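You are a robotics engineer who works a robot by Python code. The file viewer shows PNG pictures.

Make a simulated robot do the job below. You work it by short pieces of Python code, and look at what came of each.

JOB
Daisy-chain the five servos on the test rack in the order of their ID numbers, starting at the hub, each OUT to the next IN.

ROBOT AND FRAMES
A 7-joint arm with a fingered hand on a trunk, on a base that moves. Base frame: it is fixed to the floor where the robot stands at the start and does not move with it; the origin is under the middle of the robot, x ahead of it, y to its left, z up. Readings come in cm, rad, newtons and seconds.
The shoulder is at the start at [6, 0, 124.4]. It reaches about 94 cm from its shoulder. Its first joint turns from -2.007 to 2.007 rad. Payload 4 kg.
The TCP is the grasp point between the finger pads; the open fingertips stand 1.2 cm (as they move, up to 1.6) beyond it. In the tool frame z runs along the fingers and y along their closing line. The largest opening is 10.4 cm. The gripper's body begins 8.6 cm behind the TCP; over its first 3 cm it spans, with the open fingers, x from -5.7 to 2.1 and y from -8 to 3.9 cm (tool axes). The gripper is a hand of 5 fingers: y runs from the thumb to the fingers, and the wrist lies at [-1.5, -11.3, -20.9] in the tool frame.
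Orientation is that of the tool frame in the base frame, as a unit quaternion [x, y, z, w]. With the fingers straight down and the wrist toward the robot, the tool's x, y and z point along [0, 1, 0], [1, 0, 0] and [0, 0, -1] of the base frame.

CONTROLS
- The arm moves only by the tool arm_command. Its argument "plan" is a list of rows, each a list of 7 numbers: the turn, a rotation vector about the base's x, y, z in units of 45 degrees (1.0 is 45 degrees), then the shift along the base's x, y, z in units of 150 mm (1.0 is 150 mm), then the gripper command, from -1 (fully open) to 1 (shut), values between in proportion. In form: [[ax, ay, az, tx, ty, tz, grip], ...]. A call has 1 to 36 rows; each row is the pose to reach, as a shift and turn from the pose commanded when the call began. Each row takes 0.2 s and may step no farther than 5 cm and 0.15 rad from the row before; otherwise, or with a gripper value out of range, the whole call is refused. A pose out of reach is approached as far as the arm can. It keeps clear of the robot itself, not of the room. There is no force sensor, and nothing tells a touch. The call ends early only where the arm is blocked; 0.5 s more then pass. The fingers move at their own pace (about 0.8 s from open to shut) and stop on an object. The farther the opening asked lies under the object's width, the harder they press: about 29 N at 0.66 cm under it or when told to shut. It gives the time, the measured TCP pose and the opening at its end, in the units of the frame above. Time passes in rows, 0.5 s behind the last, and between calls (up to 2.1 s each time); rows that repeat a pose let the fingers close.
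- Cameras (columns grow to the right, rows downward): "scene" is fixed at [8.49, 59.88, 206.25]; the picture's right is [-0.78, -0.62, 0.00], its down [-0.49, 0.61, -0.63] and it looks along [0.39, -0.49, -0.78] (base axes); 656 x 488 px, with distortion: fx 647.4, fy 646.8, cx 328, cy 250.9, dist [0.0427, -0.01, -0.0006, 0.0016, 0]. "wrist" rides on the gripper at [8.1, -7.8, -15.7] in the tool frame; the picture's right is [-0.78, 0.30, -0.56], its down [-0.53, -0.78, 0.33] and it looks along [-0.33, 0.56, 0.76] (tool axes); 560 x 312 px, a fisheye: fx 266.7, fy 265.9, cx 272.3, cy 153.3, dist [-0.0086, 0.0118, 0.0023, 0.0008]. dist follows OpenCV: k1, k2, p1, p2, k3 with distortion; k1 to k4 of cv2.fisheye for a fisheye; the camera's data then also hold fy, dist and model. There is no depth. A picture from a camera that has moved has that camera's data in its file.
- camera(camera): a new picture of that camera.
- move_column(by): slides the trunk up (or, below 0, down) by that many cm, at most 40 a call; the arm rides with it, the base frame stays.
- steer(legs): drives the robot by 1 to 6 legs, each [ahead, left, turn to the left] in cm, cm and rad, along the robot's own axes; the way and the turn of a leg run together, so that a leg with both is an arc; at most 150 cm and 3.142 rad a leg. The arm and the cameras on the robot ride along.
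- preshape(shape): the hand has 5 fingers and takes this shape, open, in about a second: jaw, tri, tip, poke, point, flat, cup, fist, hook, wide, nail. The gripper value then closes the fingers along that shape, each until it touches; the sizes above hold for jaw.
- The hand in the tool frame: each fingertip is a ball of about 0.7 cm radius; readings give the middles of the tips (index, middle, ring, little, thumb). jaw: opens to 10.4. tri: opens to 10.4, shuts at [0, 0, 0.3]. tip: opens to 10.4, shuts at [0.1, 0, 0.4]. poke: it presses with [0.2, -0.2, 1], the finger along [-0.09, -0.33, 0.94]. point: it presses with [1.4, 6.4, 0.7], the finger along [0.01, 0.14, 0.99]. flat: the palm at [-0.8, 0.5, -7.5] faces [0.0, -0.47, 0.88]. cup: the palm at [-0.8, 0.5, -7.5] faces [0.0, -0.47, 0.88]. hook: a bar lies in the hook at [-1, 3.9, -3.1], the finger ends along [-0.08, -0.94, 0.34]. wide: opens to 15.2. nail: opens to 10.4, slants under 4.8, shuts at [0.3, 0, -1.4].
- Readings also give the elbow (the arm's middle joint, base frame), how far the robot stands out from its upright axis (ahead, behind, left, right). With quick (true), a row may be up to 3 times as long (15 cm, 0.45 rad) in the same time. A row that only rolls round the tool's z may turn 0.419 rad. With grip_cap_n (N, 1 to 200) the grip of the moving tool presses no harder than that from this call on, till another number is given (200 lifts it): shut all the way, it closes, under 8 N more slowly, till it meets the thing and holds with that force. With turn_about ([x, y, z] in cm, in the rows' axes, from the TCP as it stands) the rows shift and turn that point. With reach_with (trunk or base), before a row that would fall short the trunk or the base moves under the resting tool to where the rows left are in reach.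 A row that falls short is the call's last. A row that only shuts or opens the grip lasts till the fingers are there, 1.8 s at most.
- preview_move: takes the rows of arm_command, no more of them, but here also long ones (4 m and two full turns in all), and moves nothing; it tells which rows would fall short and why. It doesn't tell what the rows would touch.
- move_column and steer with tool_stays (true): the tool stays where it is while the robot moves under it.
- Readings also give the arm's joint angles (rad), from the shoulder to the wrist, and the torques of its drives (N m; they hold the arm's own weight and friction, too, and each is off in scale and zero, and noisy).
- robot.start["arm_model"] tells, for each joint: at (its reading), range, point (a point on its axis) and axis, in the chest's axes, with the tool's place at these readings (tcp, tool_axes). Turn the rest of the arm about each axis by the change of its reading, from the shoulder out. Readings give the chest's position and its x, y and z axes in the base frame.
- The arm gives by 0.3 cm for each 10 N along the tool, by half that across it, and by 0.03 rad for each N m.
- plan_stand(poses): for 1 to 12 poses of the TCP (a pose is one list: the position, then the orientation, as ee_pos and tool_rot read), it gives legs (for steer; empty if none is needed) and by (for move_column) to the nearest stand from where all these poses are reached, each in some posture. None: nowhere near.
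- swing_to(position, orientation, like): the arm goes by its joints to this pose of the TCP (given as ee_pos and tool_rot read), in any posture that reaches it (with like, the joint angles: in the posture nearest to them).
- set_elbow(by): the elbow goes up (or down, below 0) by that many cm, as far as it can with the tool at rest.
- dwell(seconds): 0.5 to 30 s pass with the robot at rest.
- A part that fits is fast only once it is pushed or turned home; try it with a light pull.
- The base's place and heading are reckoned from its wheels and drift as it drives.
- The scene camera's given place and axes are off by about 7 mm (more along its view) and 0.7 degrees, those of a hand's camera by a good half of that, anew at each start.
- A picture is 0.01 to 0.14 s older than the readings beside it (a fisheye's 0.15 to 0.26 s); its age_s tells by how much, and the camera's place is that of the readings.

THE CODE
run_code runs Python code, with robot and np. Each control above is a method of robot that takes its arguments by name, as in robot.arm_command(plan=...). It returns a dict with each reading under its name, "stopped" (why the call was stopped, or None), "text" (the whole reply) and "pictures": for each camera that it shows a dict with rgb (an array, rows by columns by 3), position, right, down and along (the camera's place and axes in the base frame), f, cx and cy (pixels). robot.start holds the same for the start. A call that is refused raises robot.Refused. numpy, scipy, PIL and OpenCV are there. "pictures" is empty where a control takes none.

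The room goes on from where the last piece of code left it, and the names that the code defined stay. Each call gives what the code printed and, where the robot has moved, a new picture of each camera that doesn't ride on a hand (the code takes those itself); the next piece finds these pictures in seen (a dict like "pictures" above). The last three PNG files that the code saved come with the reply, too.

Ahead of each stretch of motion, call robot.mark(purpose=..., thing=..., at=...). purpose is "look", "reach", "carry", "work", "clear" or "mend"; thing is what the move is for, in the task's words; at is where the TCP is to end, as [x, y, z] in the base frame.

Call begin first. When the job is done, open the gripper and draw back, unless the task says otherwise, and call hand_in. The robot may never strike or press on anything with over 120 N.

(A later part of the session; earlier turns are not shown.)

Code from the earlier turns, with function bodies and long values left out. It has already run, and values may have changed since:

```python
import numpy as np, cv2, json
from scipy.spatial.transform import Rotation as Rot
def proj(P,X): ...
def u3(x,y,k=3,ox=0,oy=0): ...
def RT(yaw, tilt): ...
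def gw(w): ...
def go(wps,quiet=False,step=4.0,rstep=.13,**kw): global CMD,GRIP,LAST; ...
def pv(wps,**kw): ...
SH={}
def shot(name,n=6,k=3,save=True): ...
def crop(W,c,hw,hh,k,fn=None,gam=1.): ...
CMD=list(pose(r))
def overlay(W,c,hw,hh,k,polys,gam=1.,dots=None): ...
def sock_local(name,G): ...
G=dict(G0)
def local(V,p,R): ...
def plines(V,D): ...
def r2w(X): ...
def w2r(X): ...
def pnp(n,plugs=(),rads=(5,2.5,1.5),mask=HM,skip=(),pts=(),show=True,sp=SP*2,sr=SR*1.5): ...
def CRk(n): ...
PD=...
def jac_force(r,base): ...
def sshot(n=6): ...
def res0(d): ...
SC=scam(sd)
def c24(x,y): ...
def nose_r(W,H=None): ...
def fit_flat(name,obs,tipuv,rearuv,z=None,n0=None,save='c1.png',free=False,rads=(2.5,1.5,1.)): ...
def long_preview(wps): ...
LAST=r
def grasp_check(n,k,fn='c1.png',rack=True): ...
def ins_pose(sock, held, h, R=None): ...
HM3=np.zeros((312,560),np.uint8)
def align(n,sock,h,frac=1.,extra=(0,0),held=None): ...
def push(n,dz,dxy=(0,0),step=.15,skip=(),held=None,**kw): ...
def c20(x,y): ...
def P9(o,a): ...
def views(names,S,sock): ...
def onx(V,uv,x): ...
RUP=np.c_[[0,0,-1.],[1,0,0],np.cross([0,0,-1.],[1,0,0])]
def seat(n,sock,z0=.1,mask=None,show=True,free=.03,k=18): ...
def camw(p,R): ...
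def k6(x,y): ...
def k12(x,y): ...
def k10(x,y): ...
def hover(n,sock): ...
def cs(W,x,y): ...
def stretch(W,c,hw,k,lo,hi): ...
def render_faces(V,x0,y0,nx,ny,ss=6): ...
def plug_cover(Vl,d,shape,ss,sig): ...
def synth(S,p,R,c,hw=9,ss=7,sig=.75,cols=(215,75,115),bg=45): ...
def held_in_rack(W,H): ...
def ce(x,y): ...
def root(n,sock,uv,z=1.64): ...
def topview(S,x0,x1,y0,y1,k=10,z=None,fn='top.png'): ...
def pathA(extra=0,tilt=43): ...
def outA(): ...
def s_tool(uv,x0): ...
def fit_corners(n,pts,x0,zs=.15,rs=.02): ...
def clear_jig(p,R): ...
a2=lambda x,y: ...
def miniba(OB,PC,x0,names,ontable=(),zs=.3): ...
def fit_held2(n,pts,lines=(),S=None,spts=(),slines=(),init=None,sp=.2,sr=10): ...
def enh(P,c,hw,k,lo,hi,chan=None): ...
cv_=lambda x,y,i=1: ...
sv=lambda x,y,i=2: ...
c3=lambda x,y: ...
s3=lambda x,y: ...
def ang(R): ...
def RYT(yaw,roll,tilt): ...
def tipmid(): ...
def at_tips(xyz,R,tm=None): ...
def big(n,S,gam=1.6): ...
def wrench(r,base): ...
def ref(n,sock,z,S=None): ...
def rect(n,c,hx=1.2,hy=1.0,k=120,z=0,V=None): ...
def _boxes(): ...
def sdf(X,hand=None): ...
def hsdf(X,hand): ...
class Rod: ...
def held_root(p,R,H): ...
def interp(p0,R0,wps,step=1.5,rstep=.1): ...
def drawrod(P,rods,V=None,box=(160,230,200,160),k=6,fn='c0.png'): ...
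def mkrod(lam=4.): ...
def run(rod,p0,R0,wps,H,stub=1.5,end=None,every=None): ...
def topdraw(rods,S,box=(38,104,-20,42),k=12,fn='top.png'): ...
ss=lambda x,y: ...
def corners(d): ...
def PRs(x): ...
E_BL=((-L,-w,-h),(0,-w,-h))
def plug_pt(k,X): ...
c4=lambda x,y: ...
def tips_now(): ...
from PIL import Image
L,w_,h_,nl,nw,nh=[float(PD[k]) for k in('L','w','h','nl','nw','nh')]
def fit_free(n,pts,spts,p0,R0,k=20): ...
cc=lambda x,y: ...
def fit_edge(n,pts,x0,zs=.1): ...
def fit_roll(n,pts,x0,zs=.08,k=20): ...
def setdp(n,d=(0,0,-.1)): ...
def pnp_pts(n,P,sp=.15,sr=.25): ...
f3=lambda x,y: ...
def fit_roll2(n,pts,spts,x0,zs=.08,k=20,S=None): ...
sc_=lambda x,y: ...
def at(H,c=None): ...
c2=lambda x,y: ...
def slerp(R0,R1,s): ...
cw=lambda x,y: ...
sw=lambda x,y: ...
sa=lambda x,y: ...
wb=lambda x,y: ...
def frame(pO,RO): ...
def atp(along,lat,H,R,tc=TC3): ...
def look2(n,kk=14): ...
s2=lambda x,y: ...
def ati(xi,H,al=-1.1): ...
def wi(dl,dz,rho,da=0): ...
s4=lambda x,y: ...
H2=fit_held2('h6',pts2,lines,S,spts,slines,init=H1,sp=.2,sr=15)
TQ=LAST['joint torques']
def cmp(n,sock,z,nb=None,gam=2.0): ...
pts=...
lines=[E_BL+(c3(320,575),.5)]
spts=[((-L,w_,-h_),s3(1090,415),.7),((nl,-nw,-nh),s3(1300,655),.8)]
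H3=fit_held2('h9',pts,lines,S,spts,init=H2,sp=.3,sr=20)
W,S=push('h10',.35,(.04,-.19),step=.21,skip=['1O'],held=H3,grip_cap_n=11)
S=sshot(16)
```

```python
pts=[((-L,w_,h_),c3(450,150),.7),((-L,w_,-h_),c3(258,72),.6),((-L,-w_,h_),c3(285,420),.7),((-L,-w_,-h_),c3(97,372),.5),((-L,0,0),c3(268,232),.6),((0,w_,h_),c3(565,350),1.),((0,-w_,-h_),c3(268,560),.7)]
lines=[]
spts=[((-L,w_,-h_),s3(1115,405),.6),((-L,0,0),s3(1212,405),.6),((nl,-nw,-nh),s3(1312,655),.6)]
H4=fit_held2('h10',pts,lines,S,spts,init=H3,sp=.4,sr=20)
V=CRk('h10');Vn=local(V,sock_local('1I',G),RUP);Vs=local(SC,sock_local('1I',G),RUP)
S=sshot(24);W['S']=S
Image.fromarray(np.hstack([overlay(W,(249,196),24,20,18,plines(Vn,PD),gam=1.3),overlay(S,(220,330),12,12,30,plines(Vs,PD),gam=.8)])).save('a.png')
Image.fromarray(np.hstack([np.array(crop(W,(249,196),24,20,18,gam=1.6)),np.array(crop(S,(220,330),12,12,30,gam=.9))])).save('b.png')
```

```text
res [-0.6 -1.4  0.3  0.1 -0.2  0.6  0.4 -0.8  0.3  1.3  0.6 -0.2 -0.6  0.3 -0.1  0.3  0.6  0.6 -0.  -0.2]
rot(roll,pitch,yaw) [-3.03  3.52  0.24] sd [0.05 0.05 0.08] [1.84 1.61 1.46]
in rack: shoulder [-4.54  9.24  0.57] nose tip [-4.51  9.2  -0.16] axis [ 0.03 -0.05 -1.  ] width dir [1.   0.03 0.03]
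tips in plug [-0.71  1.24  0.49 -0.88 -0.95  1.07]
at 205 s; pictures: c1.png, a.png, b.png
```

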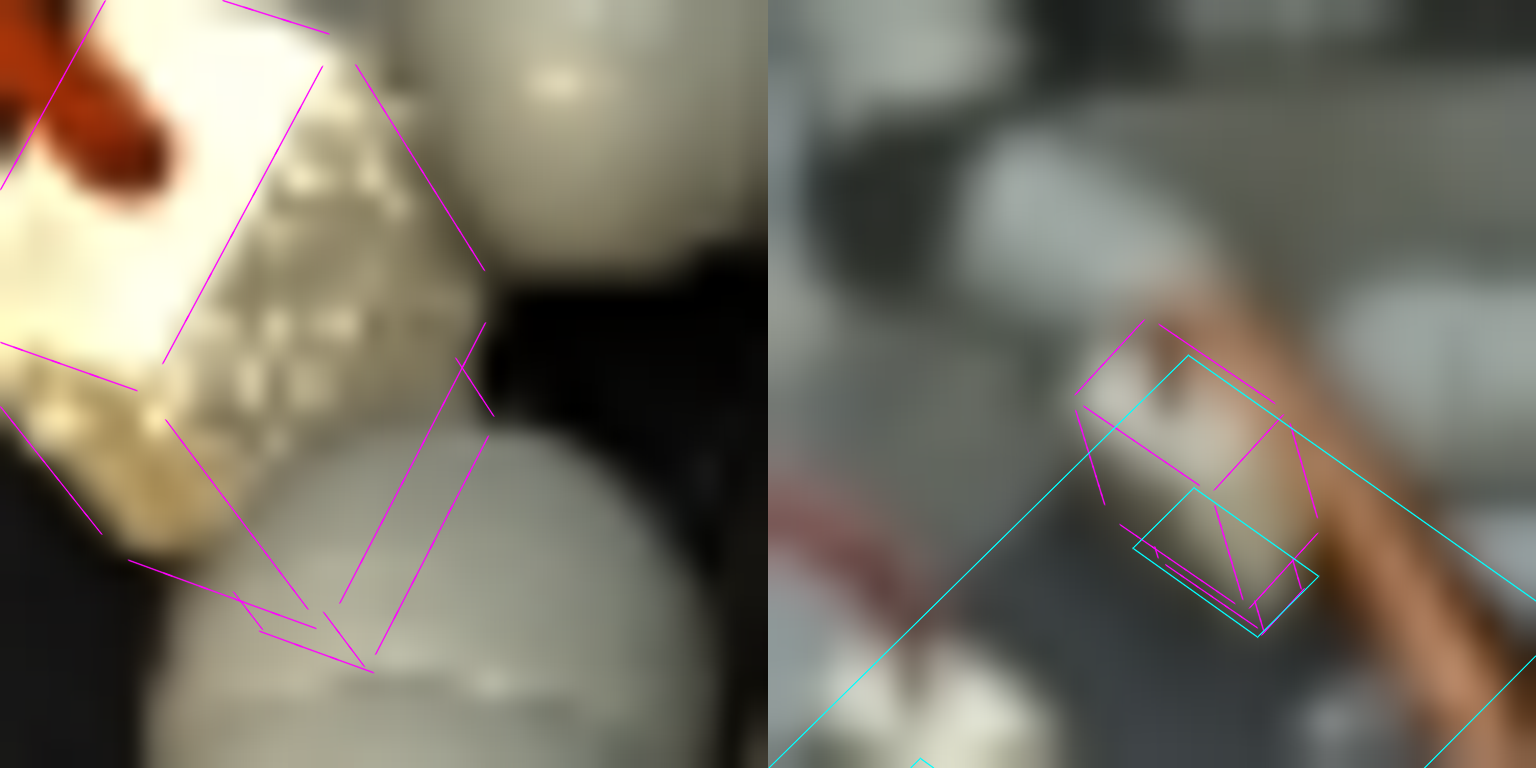

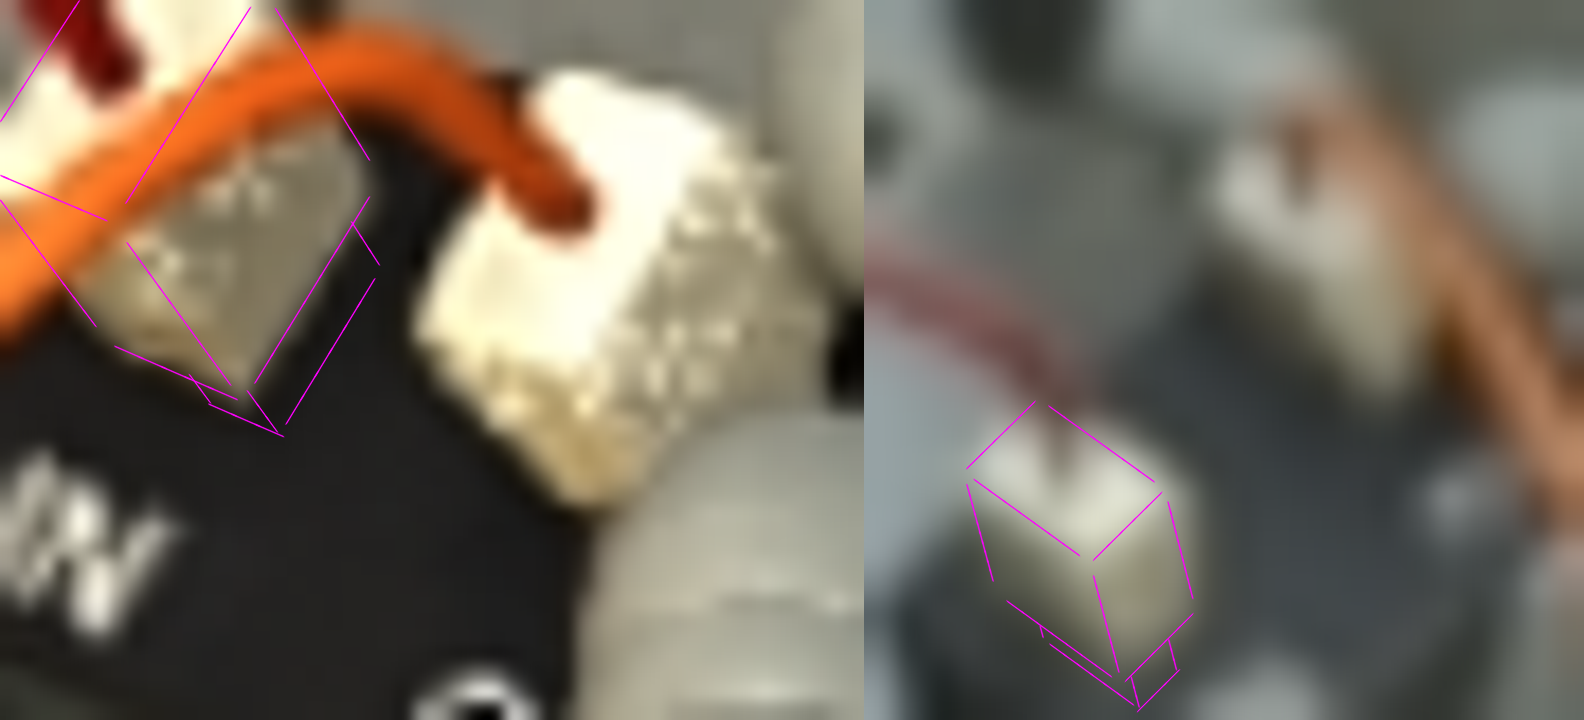

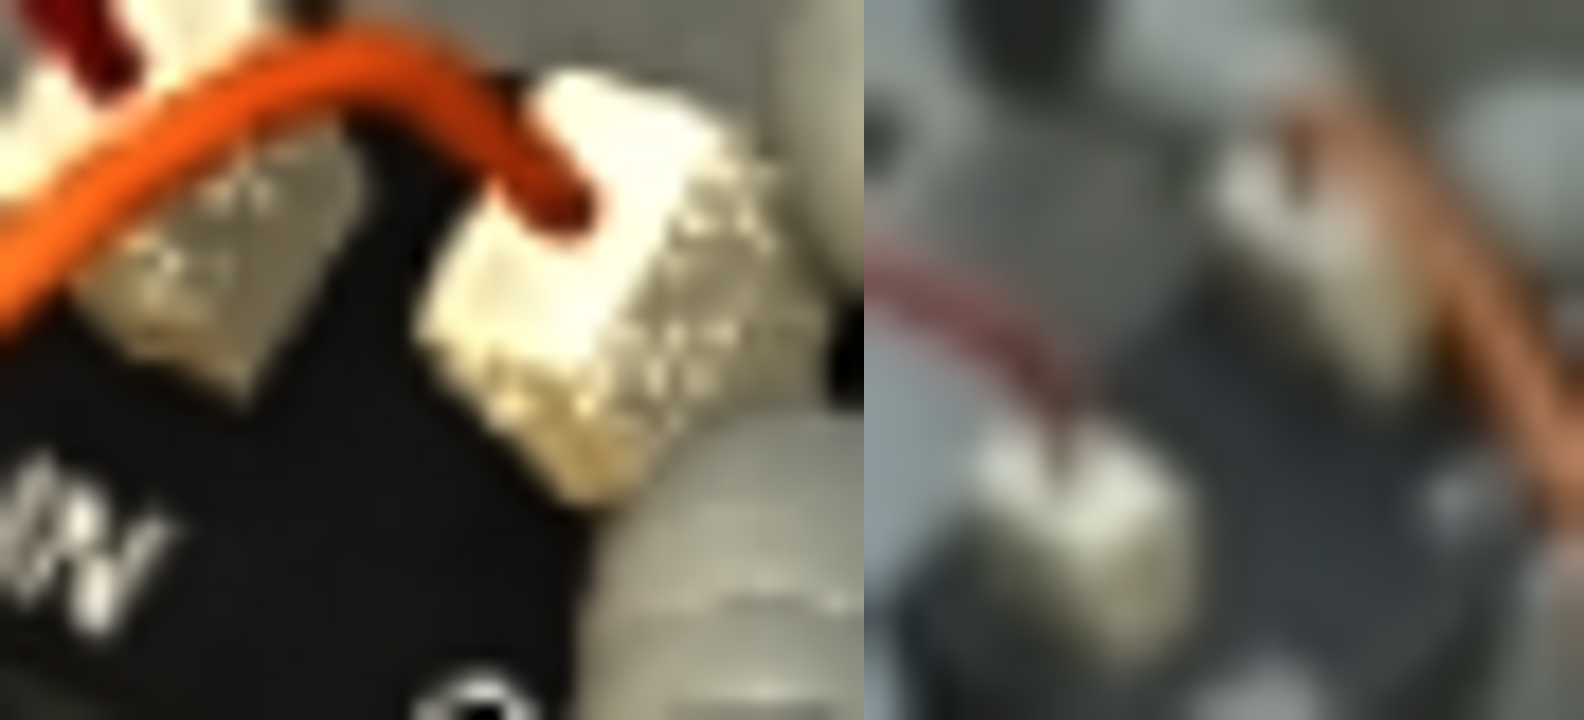

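```python
W,S=push('h11',.5,(.02,.04),step=.17,skip=['1O'],held=H4,grip_cap_n=20)
S=sshot(16);W['S']=S;W['so']=SH['h7']['so'];cmp('h11','1O',.73+nose_r(W,H4)[0][2])
```

```text
t 206.6 n 3 pos [69.73 17.91 88.22] err [ 0.17 -0.15  0.02] roterr [ 0.16  0.03 -0.21] w 0.45 q [ 0.79  1.41  0.98  1.83  0.26  0.04 -0.72] tips [0.26, 0.61, -1.54] [0.4, -0.47, -1.98] chest [17.22, 0.03, 116.2]
F [5.13 0.73 3.1 ]
h11 edges 121 med 0.11 dp [-0.01  0.13  0.  ] [0.06 0.05 0.1 ] TCP [69.72 18.04 88.22] minus cmd [ 0.16 -0.02  0.02] [ 0.22  0.08 -0.1 ]
nose if unmoved in hand [-4.27  9.16 -0.72]
at 207 s; pictures: scene, c0.png, c1.png
```

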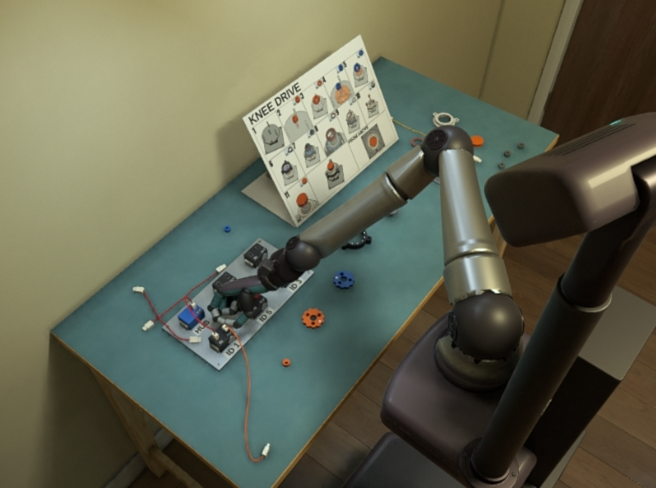

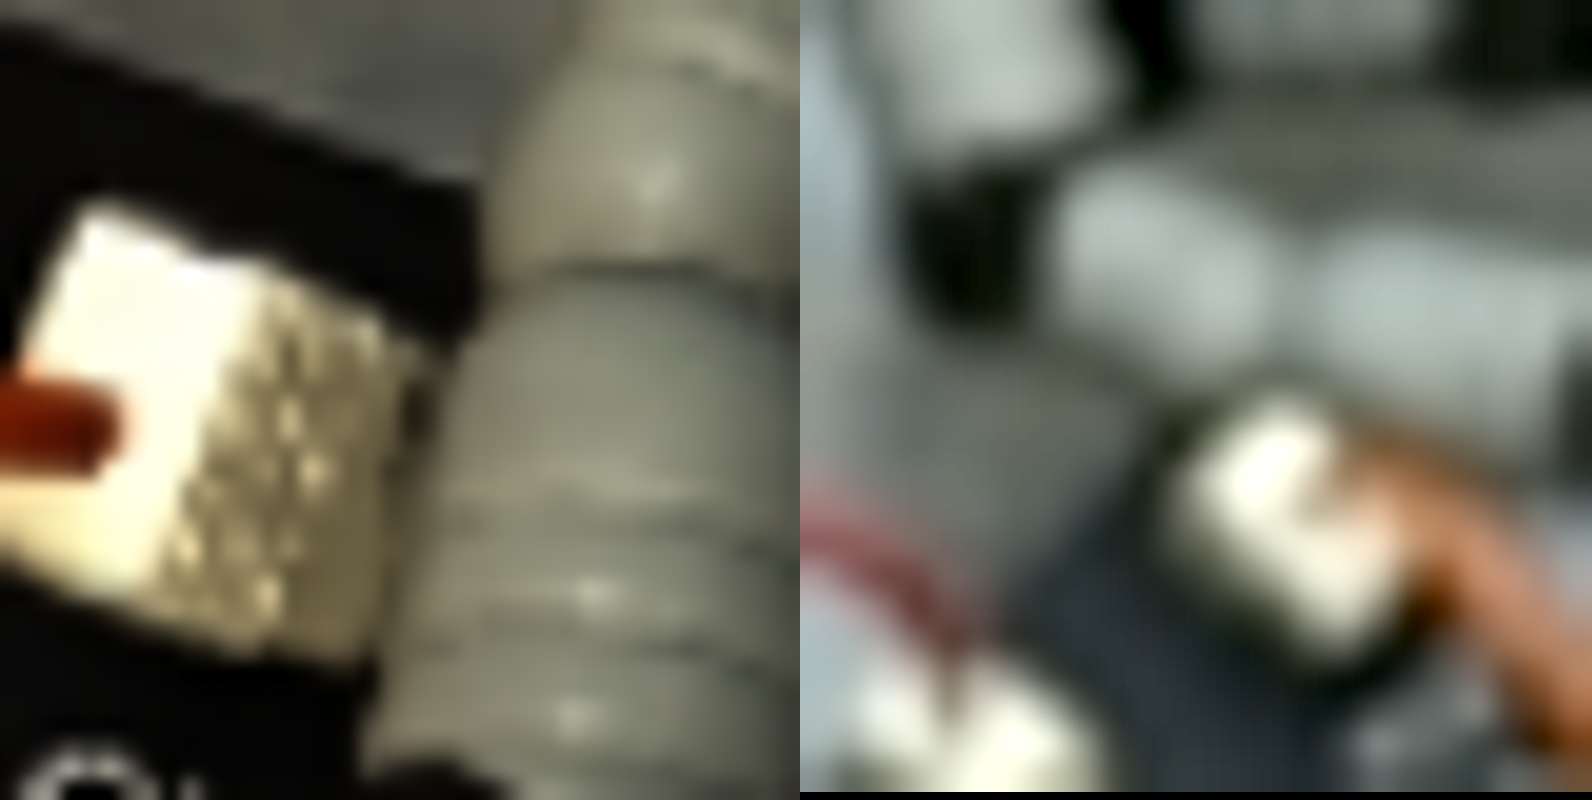

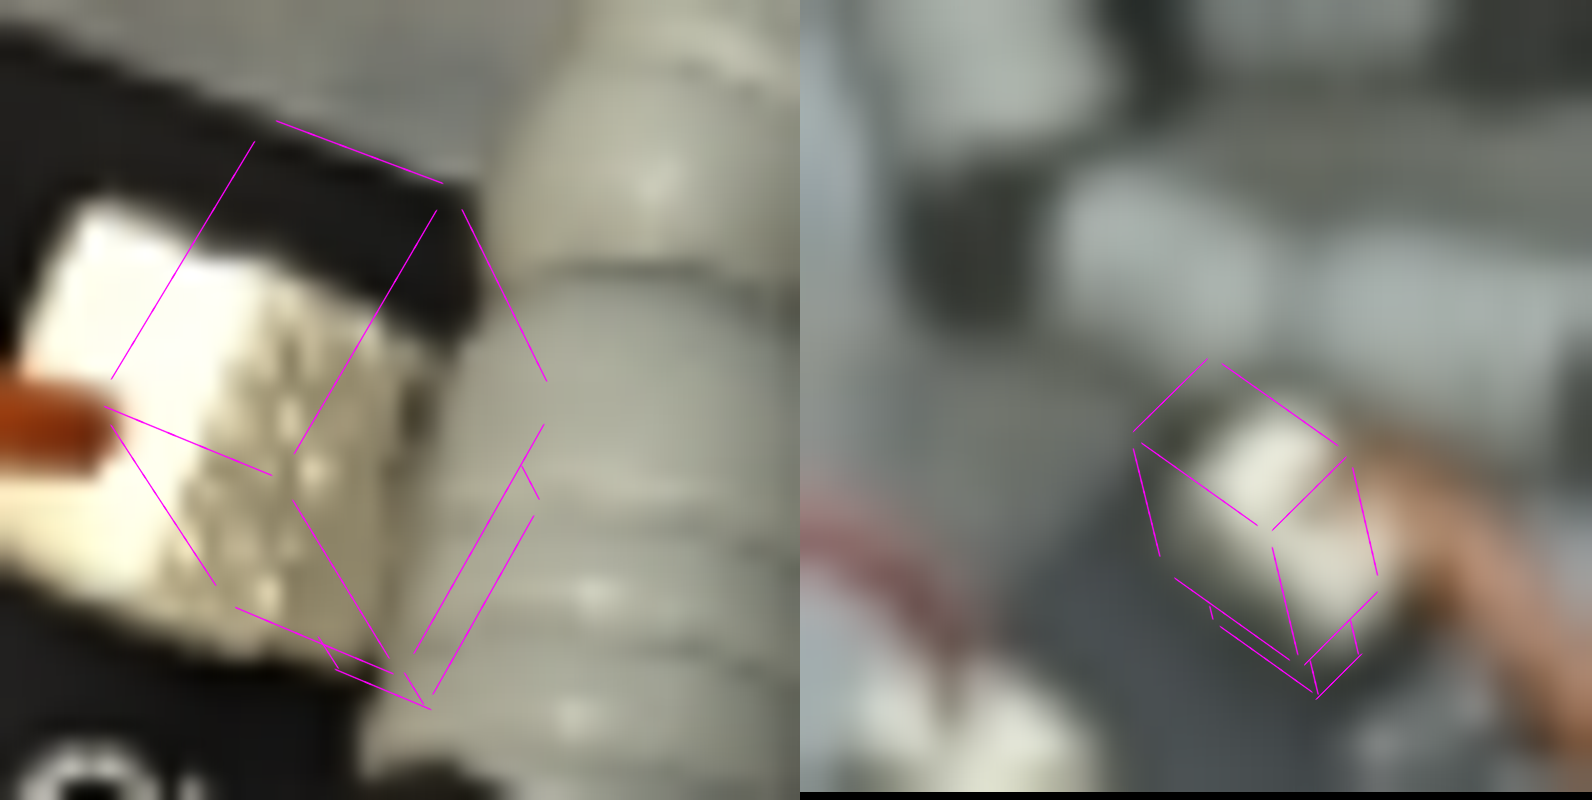

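```python
S=sshot(24);W['S']=S
Image.fromarray(np.hstack([np.array(crop(W,(256,200),26,26,17,gam=1.2)),np.array(crop(S,(224,326),13,13,34,gam=.8))])).save('b.png')
print(LAST['text'],wrench(LAST,TQ))
Image.fromarray(W['rgb'].astype(np.uint8)).resize((560*3,312*3),Image.BICUBIC).save('w.png')
```

```text
clock: 206.6
ee_pos: [69.73, 17.91, 88.22]
tool_rot: [0.574, 0.71, 0.232, -0.335]
gripper_width: 0.45
shape: nail
fingertips: [[0.26, 0.61, -1.54], [-0.77, -0.24, -5.89], [-2.42, -0.38, -6.5], [-3.61, -0.48, -7.04], [0.4, -0.47, -1.98]]
joint angles: [0.787, 1.405, 0.977, 1.833, 0.257, 0.044, -0.717]
joint torques: [-0.78, -15.52, 2.36, 1.14, -0.21, 0.9, -0.26]
elbow: [47.44, -24.5, 122.16]
joints allow a turn about the tool's z of: [3.665, -1.222]
trunk travel left (down, up): [-74.4, 24.6]
robot x, y, heading: [16.89, -0.25, 0.007]
stands out: [58.9, 27.6, 27.6, 32.9]
chest position: [17.22, 0.03, 116.2]
chest axes: [[1.0, -0.0006, -0.0018], [0.0006, 1.0, 0.0], [0.0018, 0.0, 1.0]] [ 7.9   1.08  5.64 -1.6   1.71  0.98]
at 207 s; pictures: b.png, w.png
```

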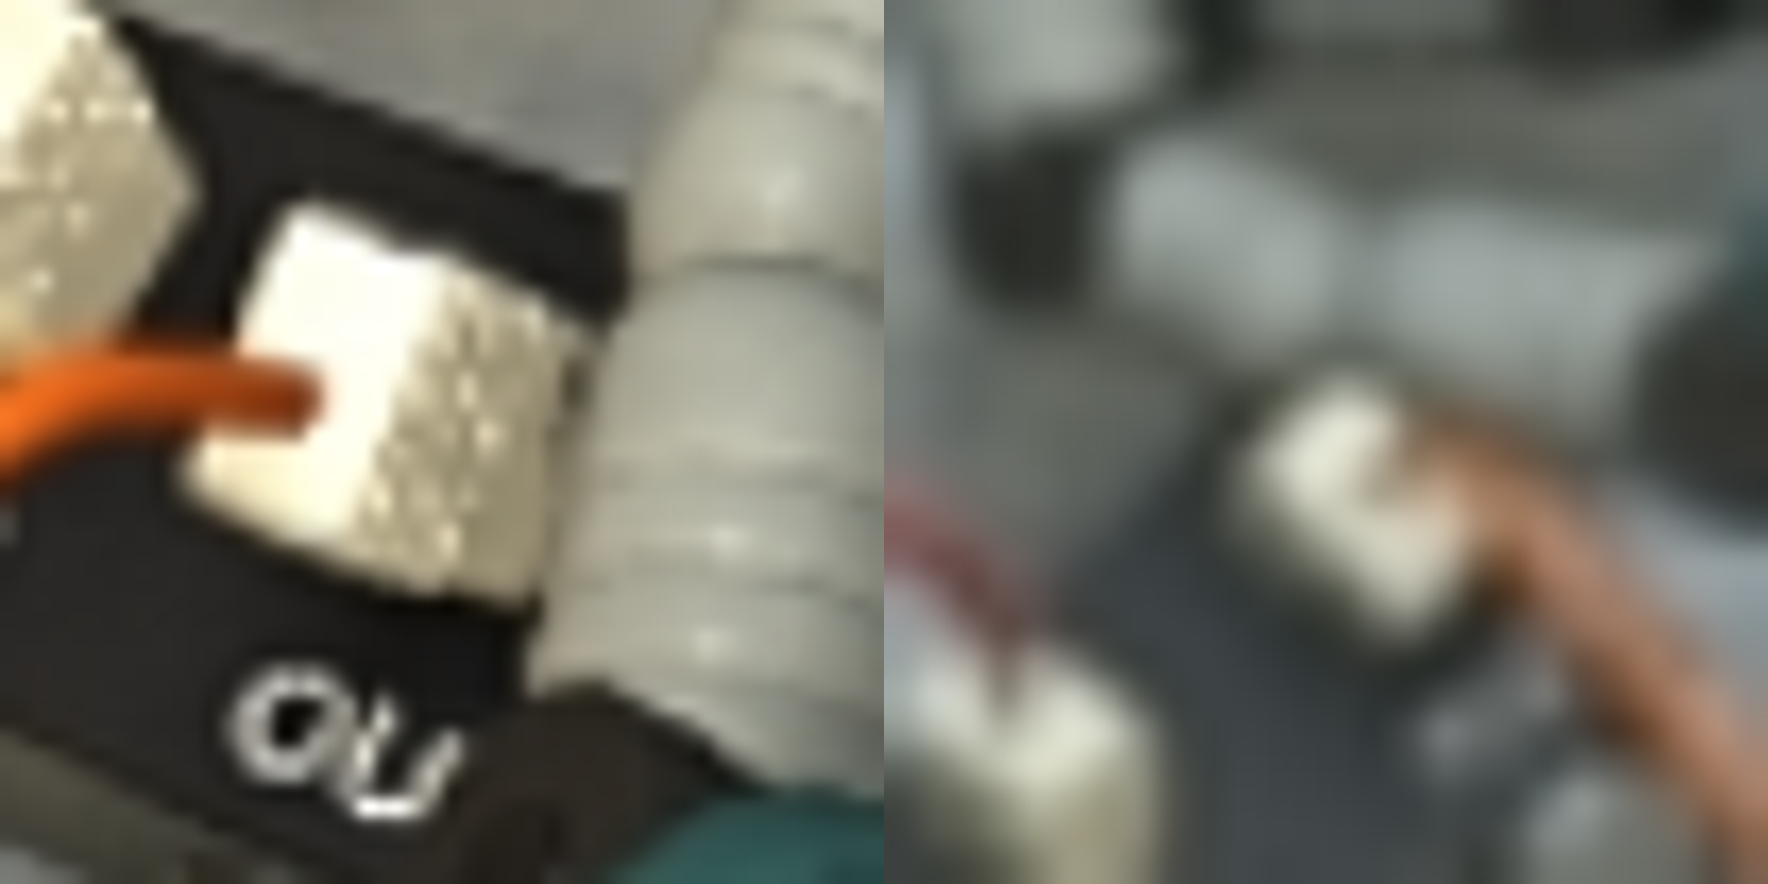

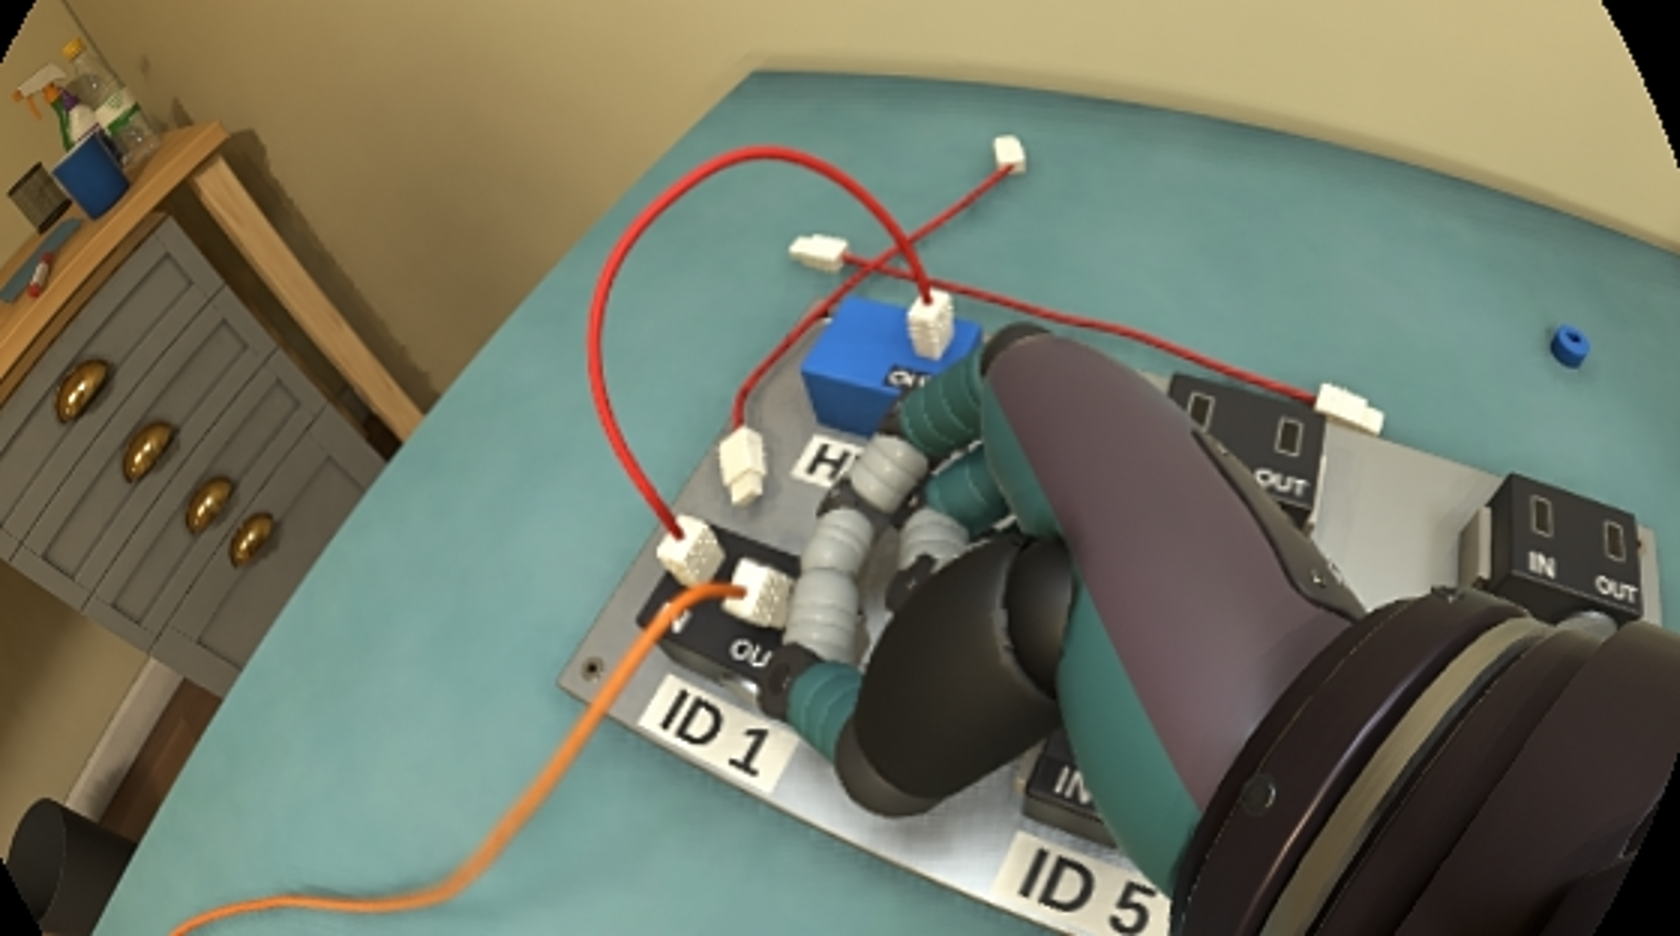

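```python
cw=lambda x,y:u3(x,y,17,230,174);sw=lambda x,y:u3(x-884,y,34,211,313)
pts=[((-L,w_,h_),cw(448,255),.7),((-L,w_,-h_),cw(297,203),.6),((-L,-w_,h_),cw(338,555),.7),((-L,-w_,-h_),cw(178,482),.5),((-L,0,0),cw(312,392),.6),((0,w_,h_),cw(598,335),1.),((0,-w_,h_),cw(528,608),.7)]
spts=[((-L,w_,-h_),sw(1258,470),.7),((-L,w_,h_),sw(1355,375),.7),((-L,-w_,-h_),sw(1405,625),.8),((-L,0,0),sw(1385,490),.7)]
R0=Rot.from_rotvec([0,-.5,0]).as_matrix()@RUP
pO,RO=fit_free('h11',pts,spts,sock_local('1O',G)+[-.3,0,.4],R0)
print('nose tip',pO+RO[:,0]*nl,'nose corners',[(pO+RO@[nl,a*nw,0]).round(2) for a in(1,-1)],'shoulder corners',[(pO+RO@[0,a*w_,0]).round(2) for a in(1,-1)])
t=w2r(W['vp']+W['tips'][[0,4]]@W['vR'].T);print(t,(t-pO)@RO)
```

```text
res [-0.2  1.  -0.5  0.5 -0.3 -0.1  0.5  0.9  0.1 -1.2  1.3  0.2 -0.9 -0.3 -0.6 -0.6 -1.2 -0.1 -0.6 -1.4 -1.1 -0.5] sd [0.05 0.06 0.09]
shoulder [-4.64  9.31  0.36] [69.46 18.14 89.06] axis [ 0.33 -0.04 -0.94] width [0.94 0.01 0.33] thick [-0.   -1.    0.04]
nose tip [-4.4   9.28 -0.33] nose corners [array([-3.96,  9.29, -0.17]), array([-4.83,  9.28, -0.48])] shoulder corners [array([-4.07,  9.32,  0.56]), array([-5.21,  9.31,  0.16])]
[[-3.53  8.38  0.71]
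 [-4.52  7.95  1.17]] [[ 0.08  1.16  0.94]
 [-0.66  0.37  1.4 ]]
at 207 s; pictures: c1.png
```

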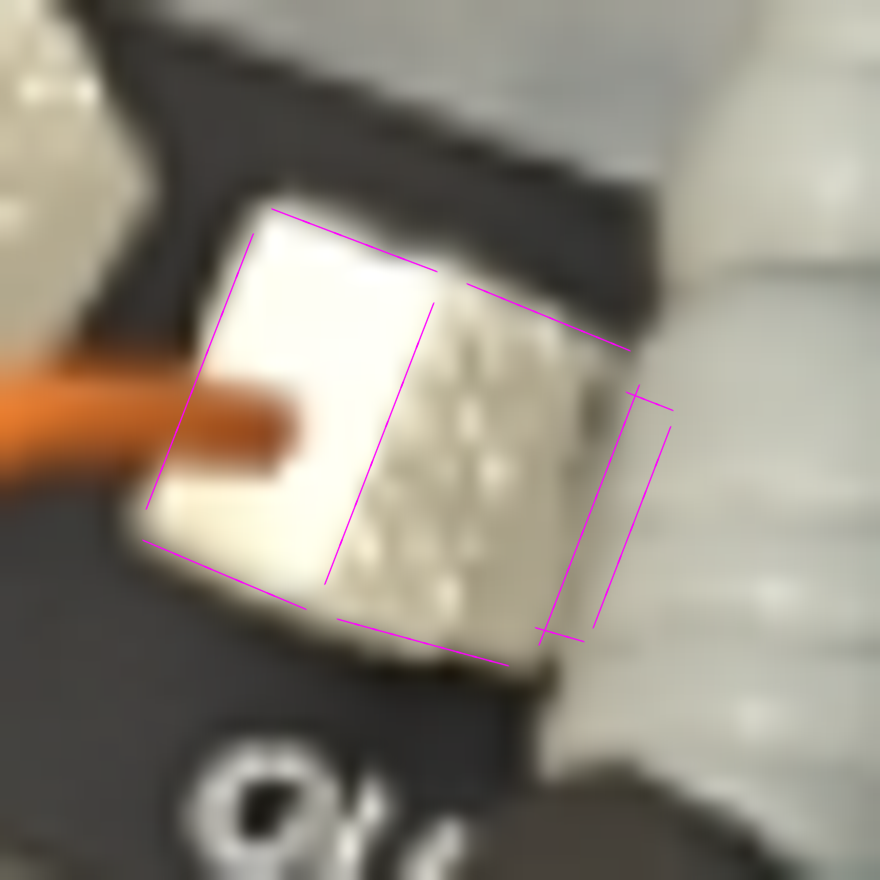

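```python
TC4=np.array([.3,-.08,-1.45]);OFF4=np.array([-.07,.02,-.13])
def atr(x,y,z,R,tc=TC4,off=None): return r2w(np.array([x,y,z]))-R@tc-(OFF4 if off is None else off)
R=RT(2.2,-36)
w=[(CMD[0]+[0,-.3,.3],None,None),(CMD[0]+[-.15,-.35,.55],None,gw(2.5)),(atr(-4.8,7.9,1.75,R),R,None),(atr(-4.8,9.26,1.68,R),R,None,.7)]
print([np.round(x[0]-CMD[0],2) for x in w]);pv(w,rstep=.14)
robot.mark(purpose='mend',thing='orange lead plug standing in ID 1 OUT',at=[float(x) for x in w[-1][0]])
go(w,rstep=.14,grip_cap_n=5);TQ=LAST['joint torques']
def look3(n,sock,k=17):
    W=shot(n,n=6,save=False);pnp(n,mask=HM3,skip=[sock],show=False);S=sshot(12);W['S']=S
    W['so']=np.round(proj(SC,sock_local(sock,G)+[0,0,1.2])[0]-13).astype(int)
    Image.fromarray(np.hstack([np.array(crop(W,(268,198),26,26,17,gam=1.2)),np.array(crop(S,W['so']+13,13,13,34,gam=.8))])).save('c0.png')
    t=w2r(W['vp']+W['tips'][[0,4]]@W['vR'].T);print('tips rel socket',(t-sock_local(sock,G)).ravel(),'centre',w2r(W['vp']+W['vR']@TC4)-sock_local(sock,G))
    return W,S
c4=lambda x,y:u3(x,y,17,242,172);s4=lambda x,y:u3(x-884,y,34,*W['so'])
W,S=look3('h12','1O')
```

```text
[array([ 0. , -0.3,  0.3]), array([-0.15, -0.35,  0.55]), array([-0.08, -0.74,  1.03]), array([-0.14,  0.61,  0.96])]
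7 every row is in reach
fingertips at the last pose, as now bent (base frame): [[70.0, 18.1, 90.5], [69.2, 14.6, 93.2], [69.2, 12.9, 92.7], [69.0, 11.7, 92.6], [69.0, 18.0, 90.7]]
t 209.0 n 7 pos [69.34 18.66 89.01] err [-0.09 -0.02 -0.15] roterr [-0.26  0.01 -0.15] w 2.5 q [ 0.7   1.3   0.98  2.01  0.34 -0.41 -0.68] tips [0.31, 1.98, -1.3] [0.28, -2.13, -1.46] chest [17.19, -0.02, 116.56]
h12 edges 103 med 0.09 dp [ 0.05 -0.01 -0.1 ] [ 0.06  0.04 -0.06] TCP [69.39 18.65 88.91] minus cmd [-0.03 -0.02 -0.25] [-0.19  0.05 -0.21]
tips rel socket [ 1.8   0.11  1.44 -2.31  0.01  1.56] centre [-0.26  0.02  1.56]
at 209 s; pictures: scene, c0.png
```

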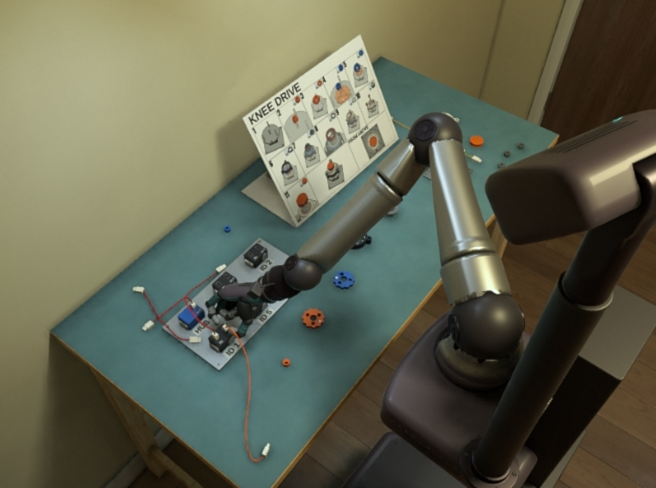

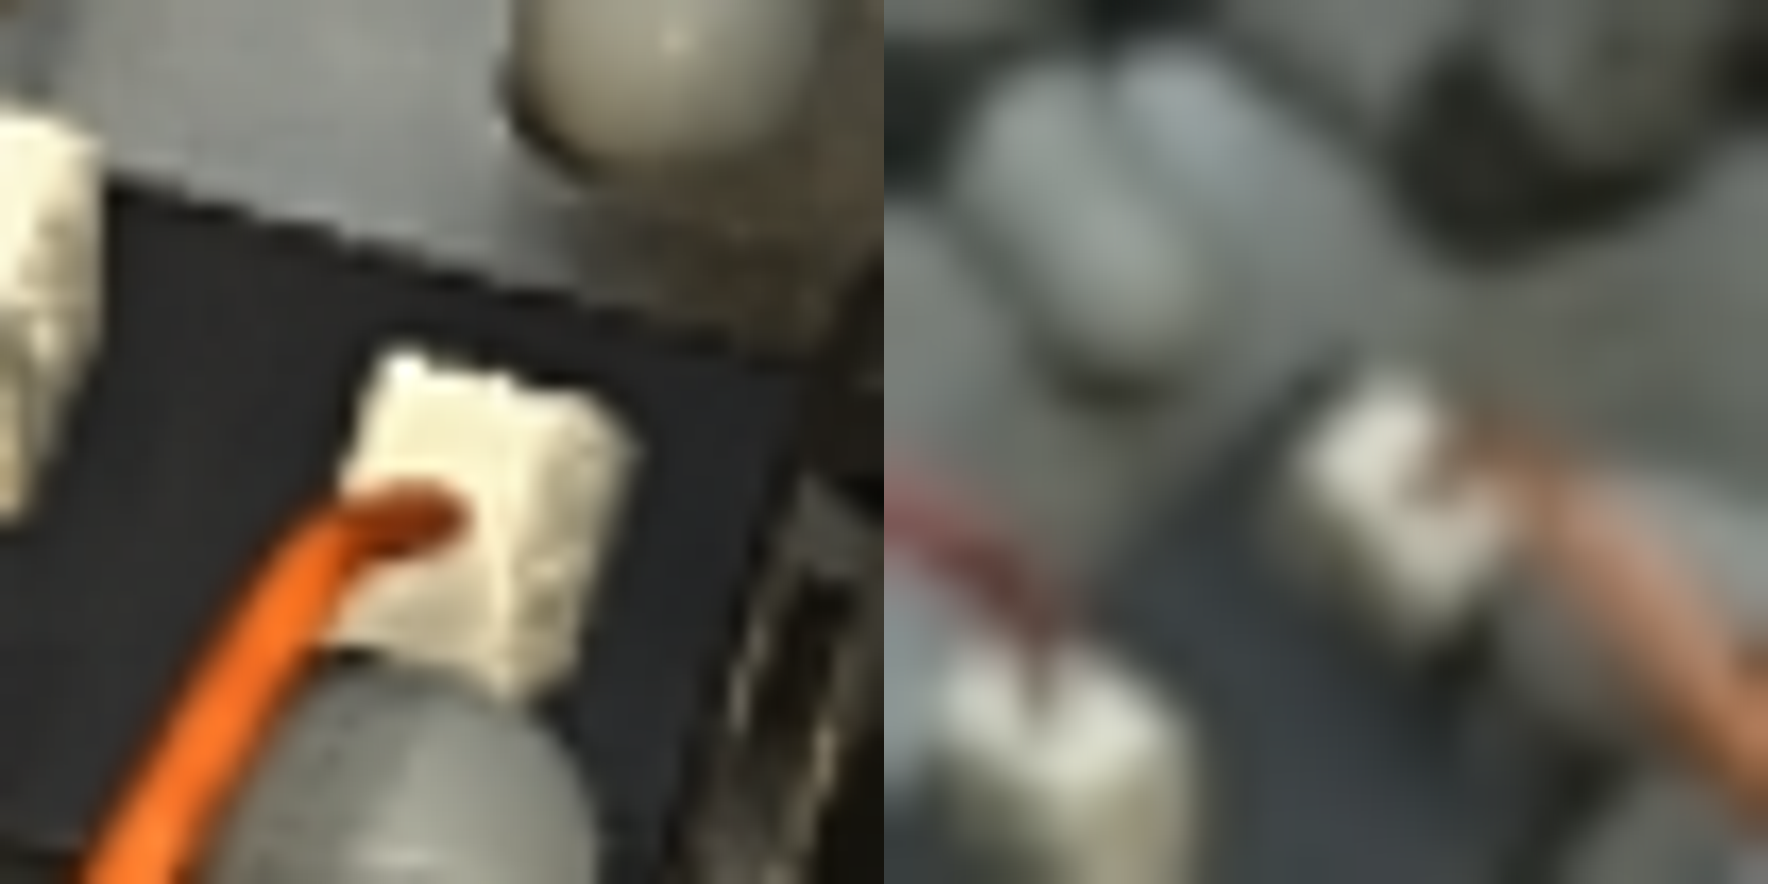

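```python
go([(CMD[0]+[.12,-.02,.05],None,gw(1.6)),(CMD[0]+[.25,-.02,.07],None,1),(None,None,1)],grip_cap_n=7);print(jac_force(LAST,TQ))
W,S=look3('h13','1O')
```

```text
t 210.1 n 3 pos [69.72 18.68 89.16] err [ 0.04  0.02 -0.07] roterr [-0.26  0.01 -0.15] w 1.0 q [ 0.69  1.29  0.98  2.    0.35 -0.41 -0.68] tips [0.37, 0.73, -1.18] [0.25, -1.87, -1.49] chest [17.21, -0.02, 116.57]
[ 3.59  2.95 -2.33]
h13 edges 101 med 0.09 dp [-0.04  0.04 -0.12] [ 0.08  0.04 -0.02] TCP [69.68 18.72 89.04] minus cmd [ 0.01  0.07 -0.19] [-0.17  0.05 -0.17]
tips rel socket [ 0.84  0.29  1.52 -1.76  0.02  1.7 ] centre [0.03 0.08 1.7 ]
at 211 s; pictures: scene, c0.png
```

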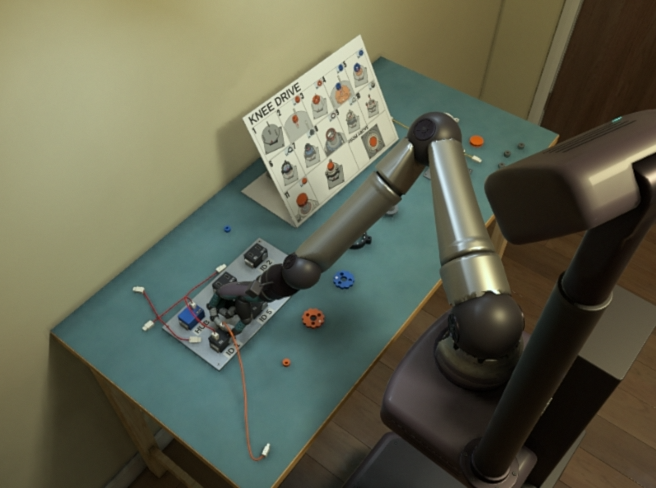

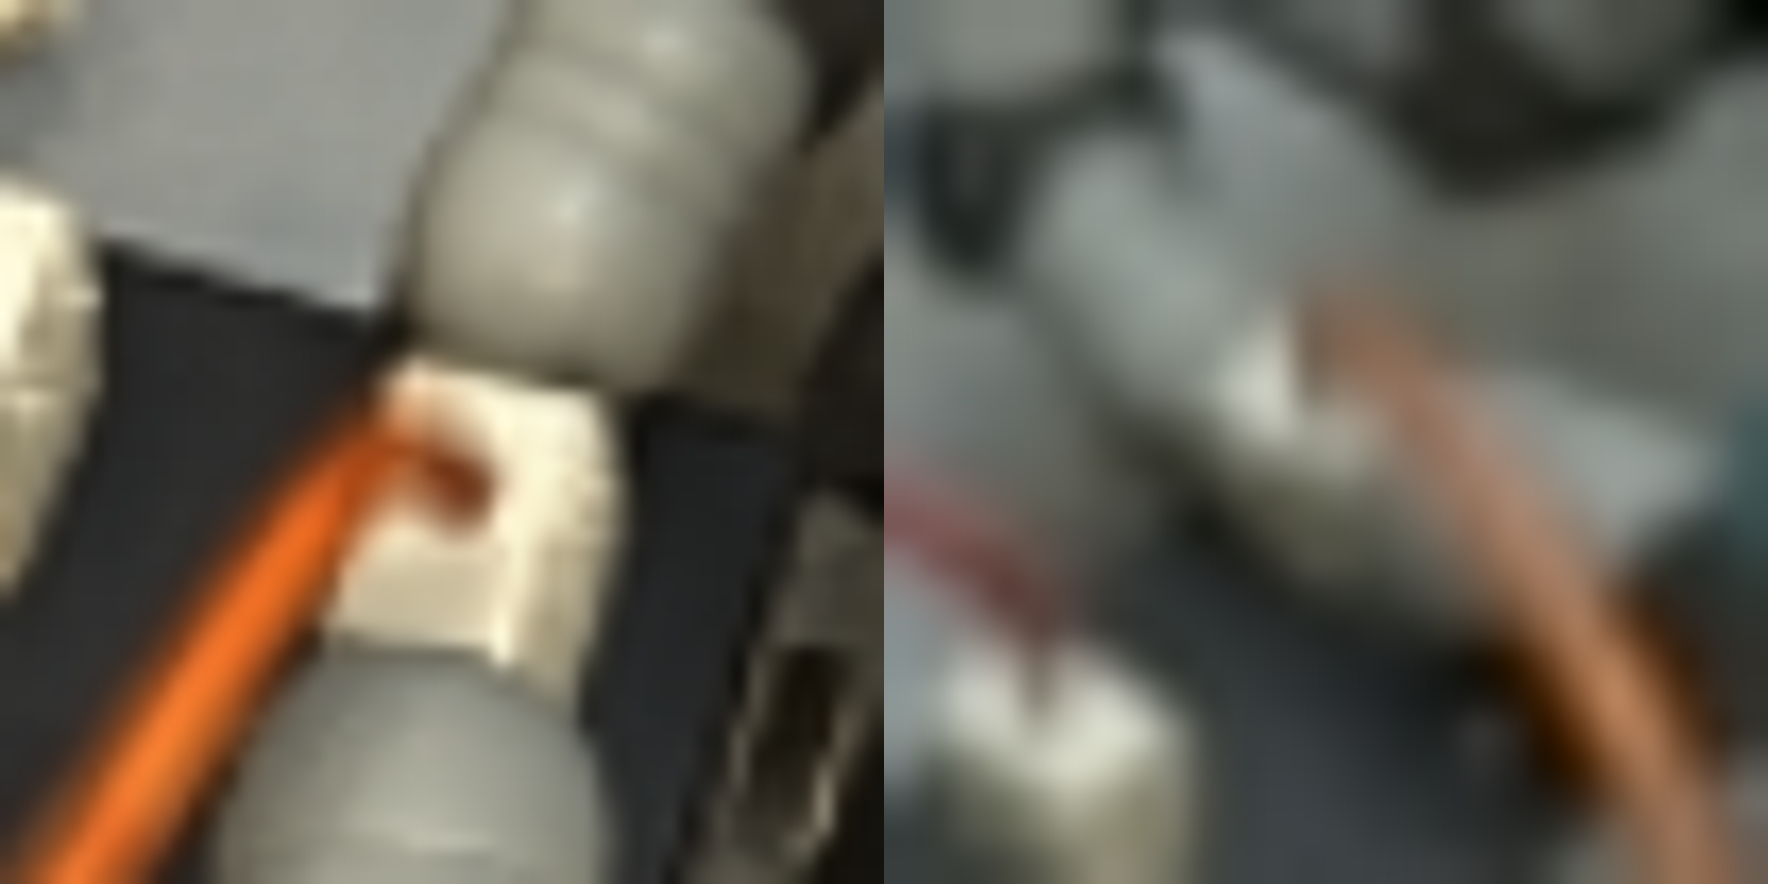

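```python
W12=SH['h12']
pts=[((-L,w_,h_),c4(590,395),.7),((-L,w_,-h_),c4(400,352),.6),((-L,-w_,h_),c4(505,665),.7),((-L,-w_,-h_),c4(318,628),.6),((-L,0,0),c4(462,500),.6),((0,w_,h_),c4(628,490),1.)]
spts=[((-L,w_,-h_),s4(1212,390),.7),((-L,0,0),s4(1325,385),.7),((0,-w_,-h_),s4(1365,585),1.2)]
R0=Rot.from_rotvec([0,-.2,0]).as_matrix()@RUP
pO,RO=fit_free('h13',pts,spts,sock_local('1O',G)+[-.1,0,.4],R0)
print('nose tip',pO+RO[:,0]*nl,'rear',pO-RO[:,0]*L)
t=w2r(W['vp']+W['tips'][[0,4]]@W['vR'].T);print((t-pO)@RO)
```

```text
res [-0.3 -1.   0.8 -1.1 -0.1  0.4  0.5 -0.4 -0.6  0.3 -0.  -0.2  2.1  1.3  2.2  2.3  1.1  1.2] sd [0.11 0.07 0.18]
shoulder [-4.73  9.24  0.64] [69.37 18.07 89.33] axis [ 0.22 -0.06 -0.97] width [0.98 0.02 0.22] thick [ 0.   -1.    0.07]
nose tip [-4.57  9.2  -0.08] rear [-5.09  9.35  2.22]
[[-0.64  1.24 -0.19]
 [-1.37 -1.26  0.09]]
at 211 s; pictures: c1.png
```

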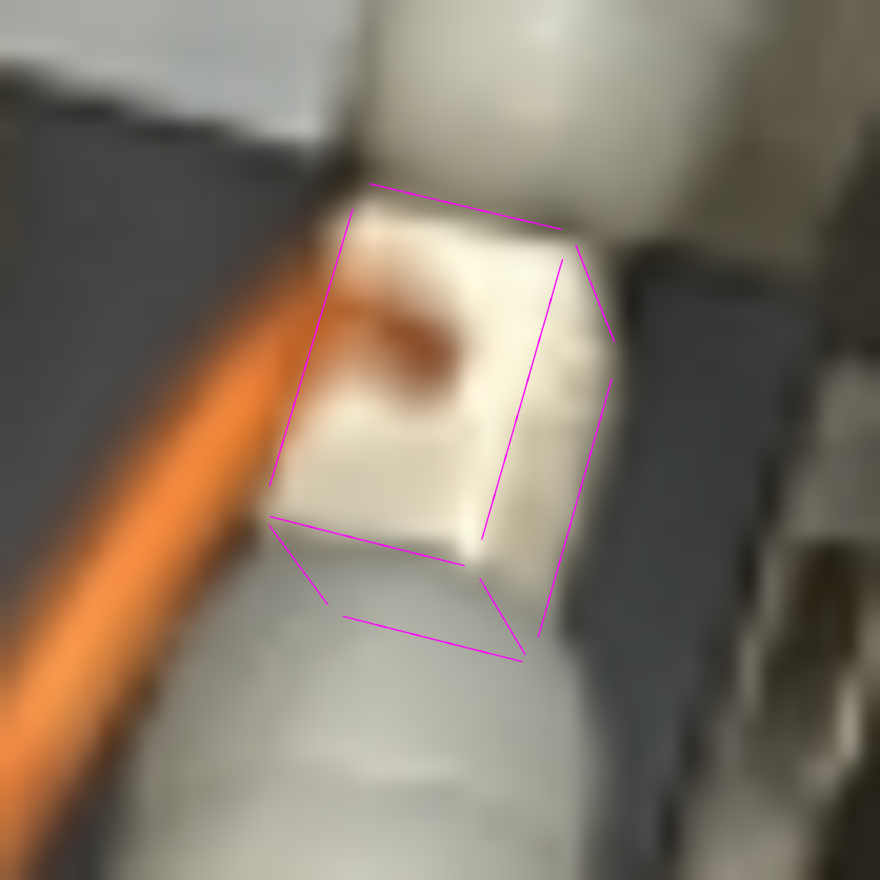

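```python
W,S=look3('h14','1O');print(tips_now()[[0,4]])
```

```text
h14 edges 99 med 0.1 dp [-0.01  0.04 -0.13] [ 0.09  0.06 -0.  ] TCP [69.71 18.72 89.03] minus cmd [ 0.04  0.07 -0.2 ] [-0.17  0.07 -0.15]
tips rel socket [ 0.87  0.29  1.5  -1.73  0.02  1.68] centre [0.06 0.08 1.68]
[[ 0.26  0.81 -1.01]
 [ 0.24 -1.5  -1.52]]
at 211 s; pictures: scene, c0.png
```

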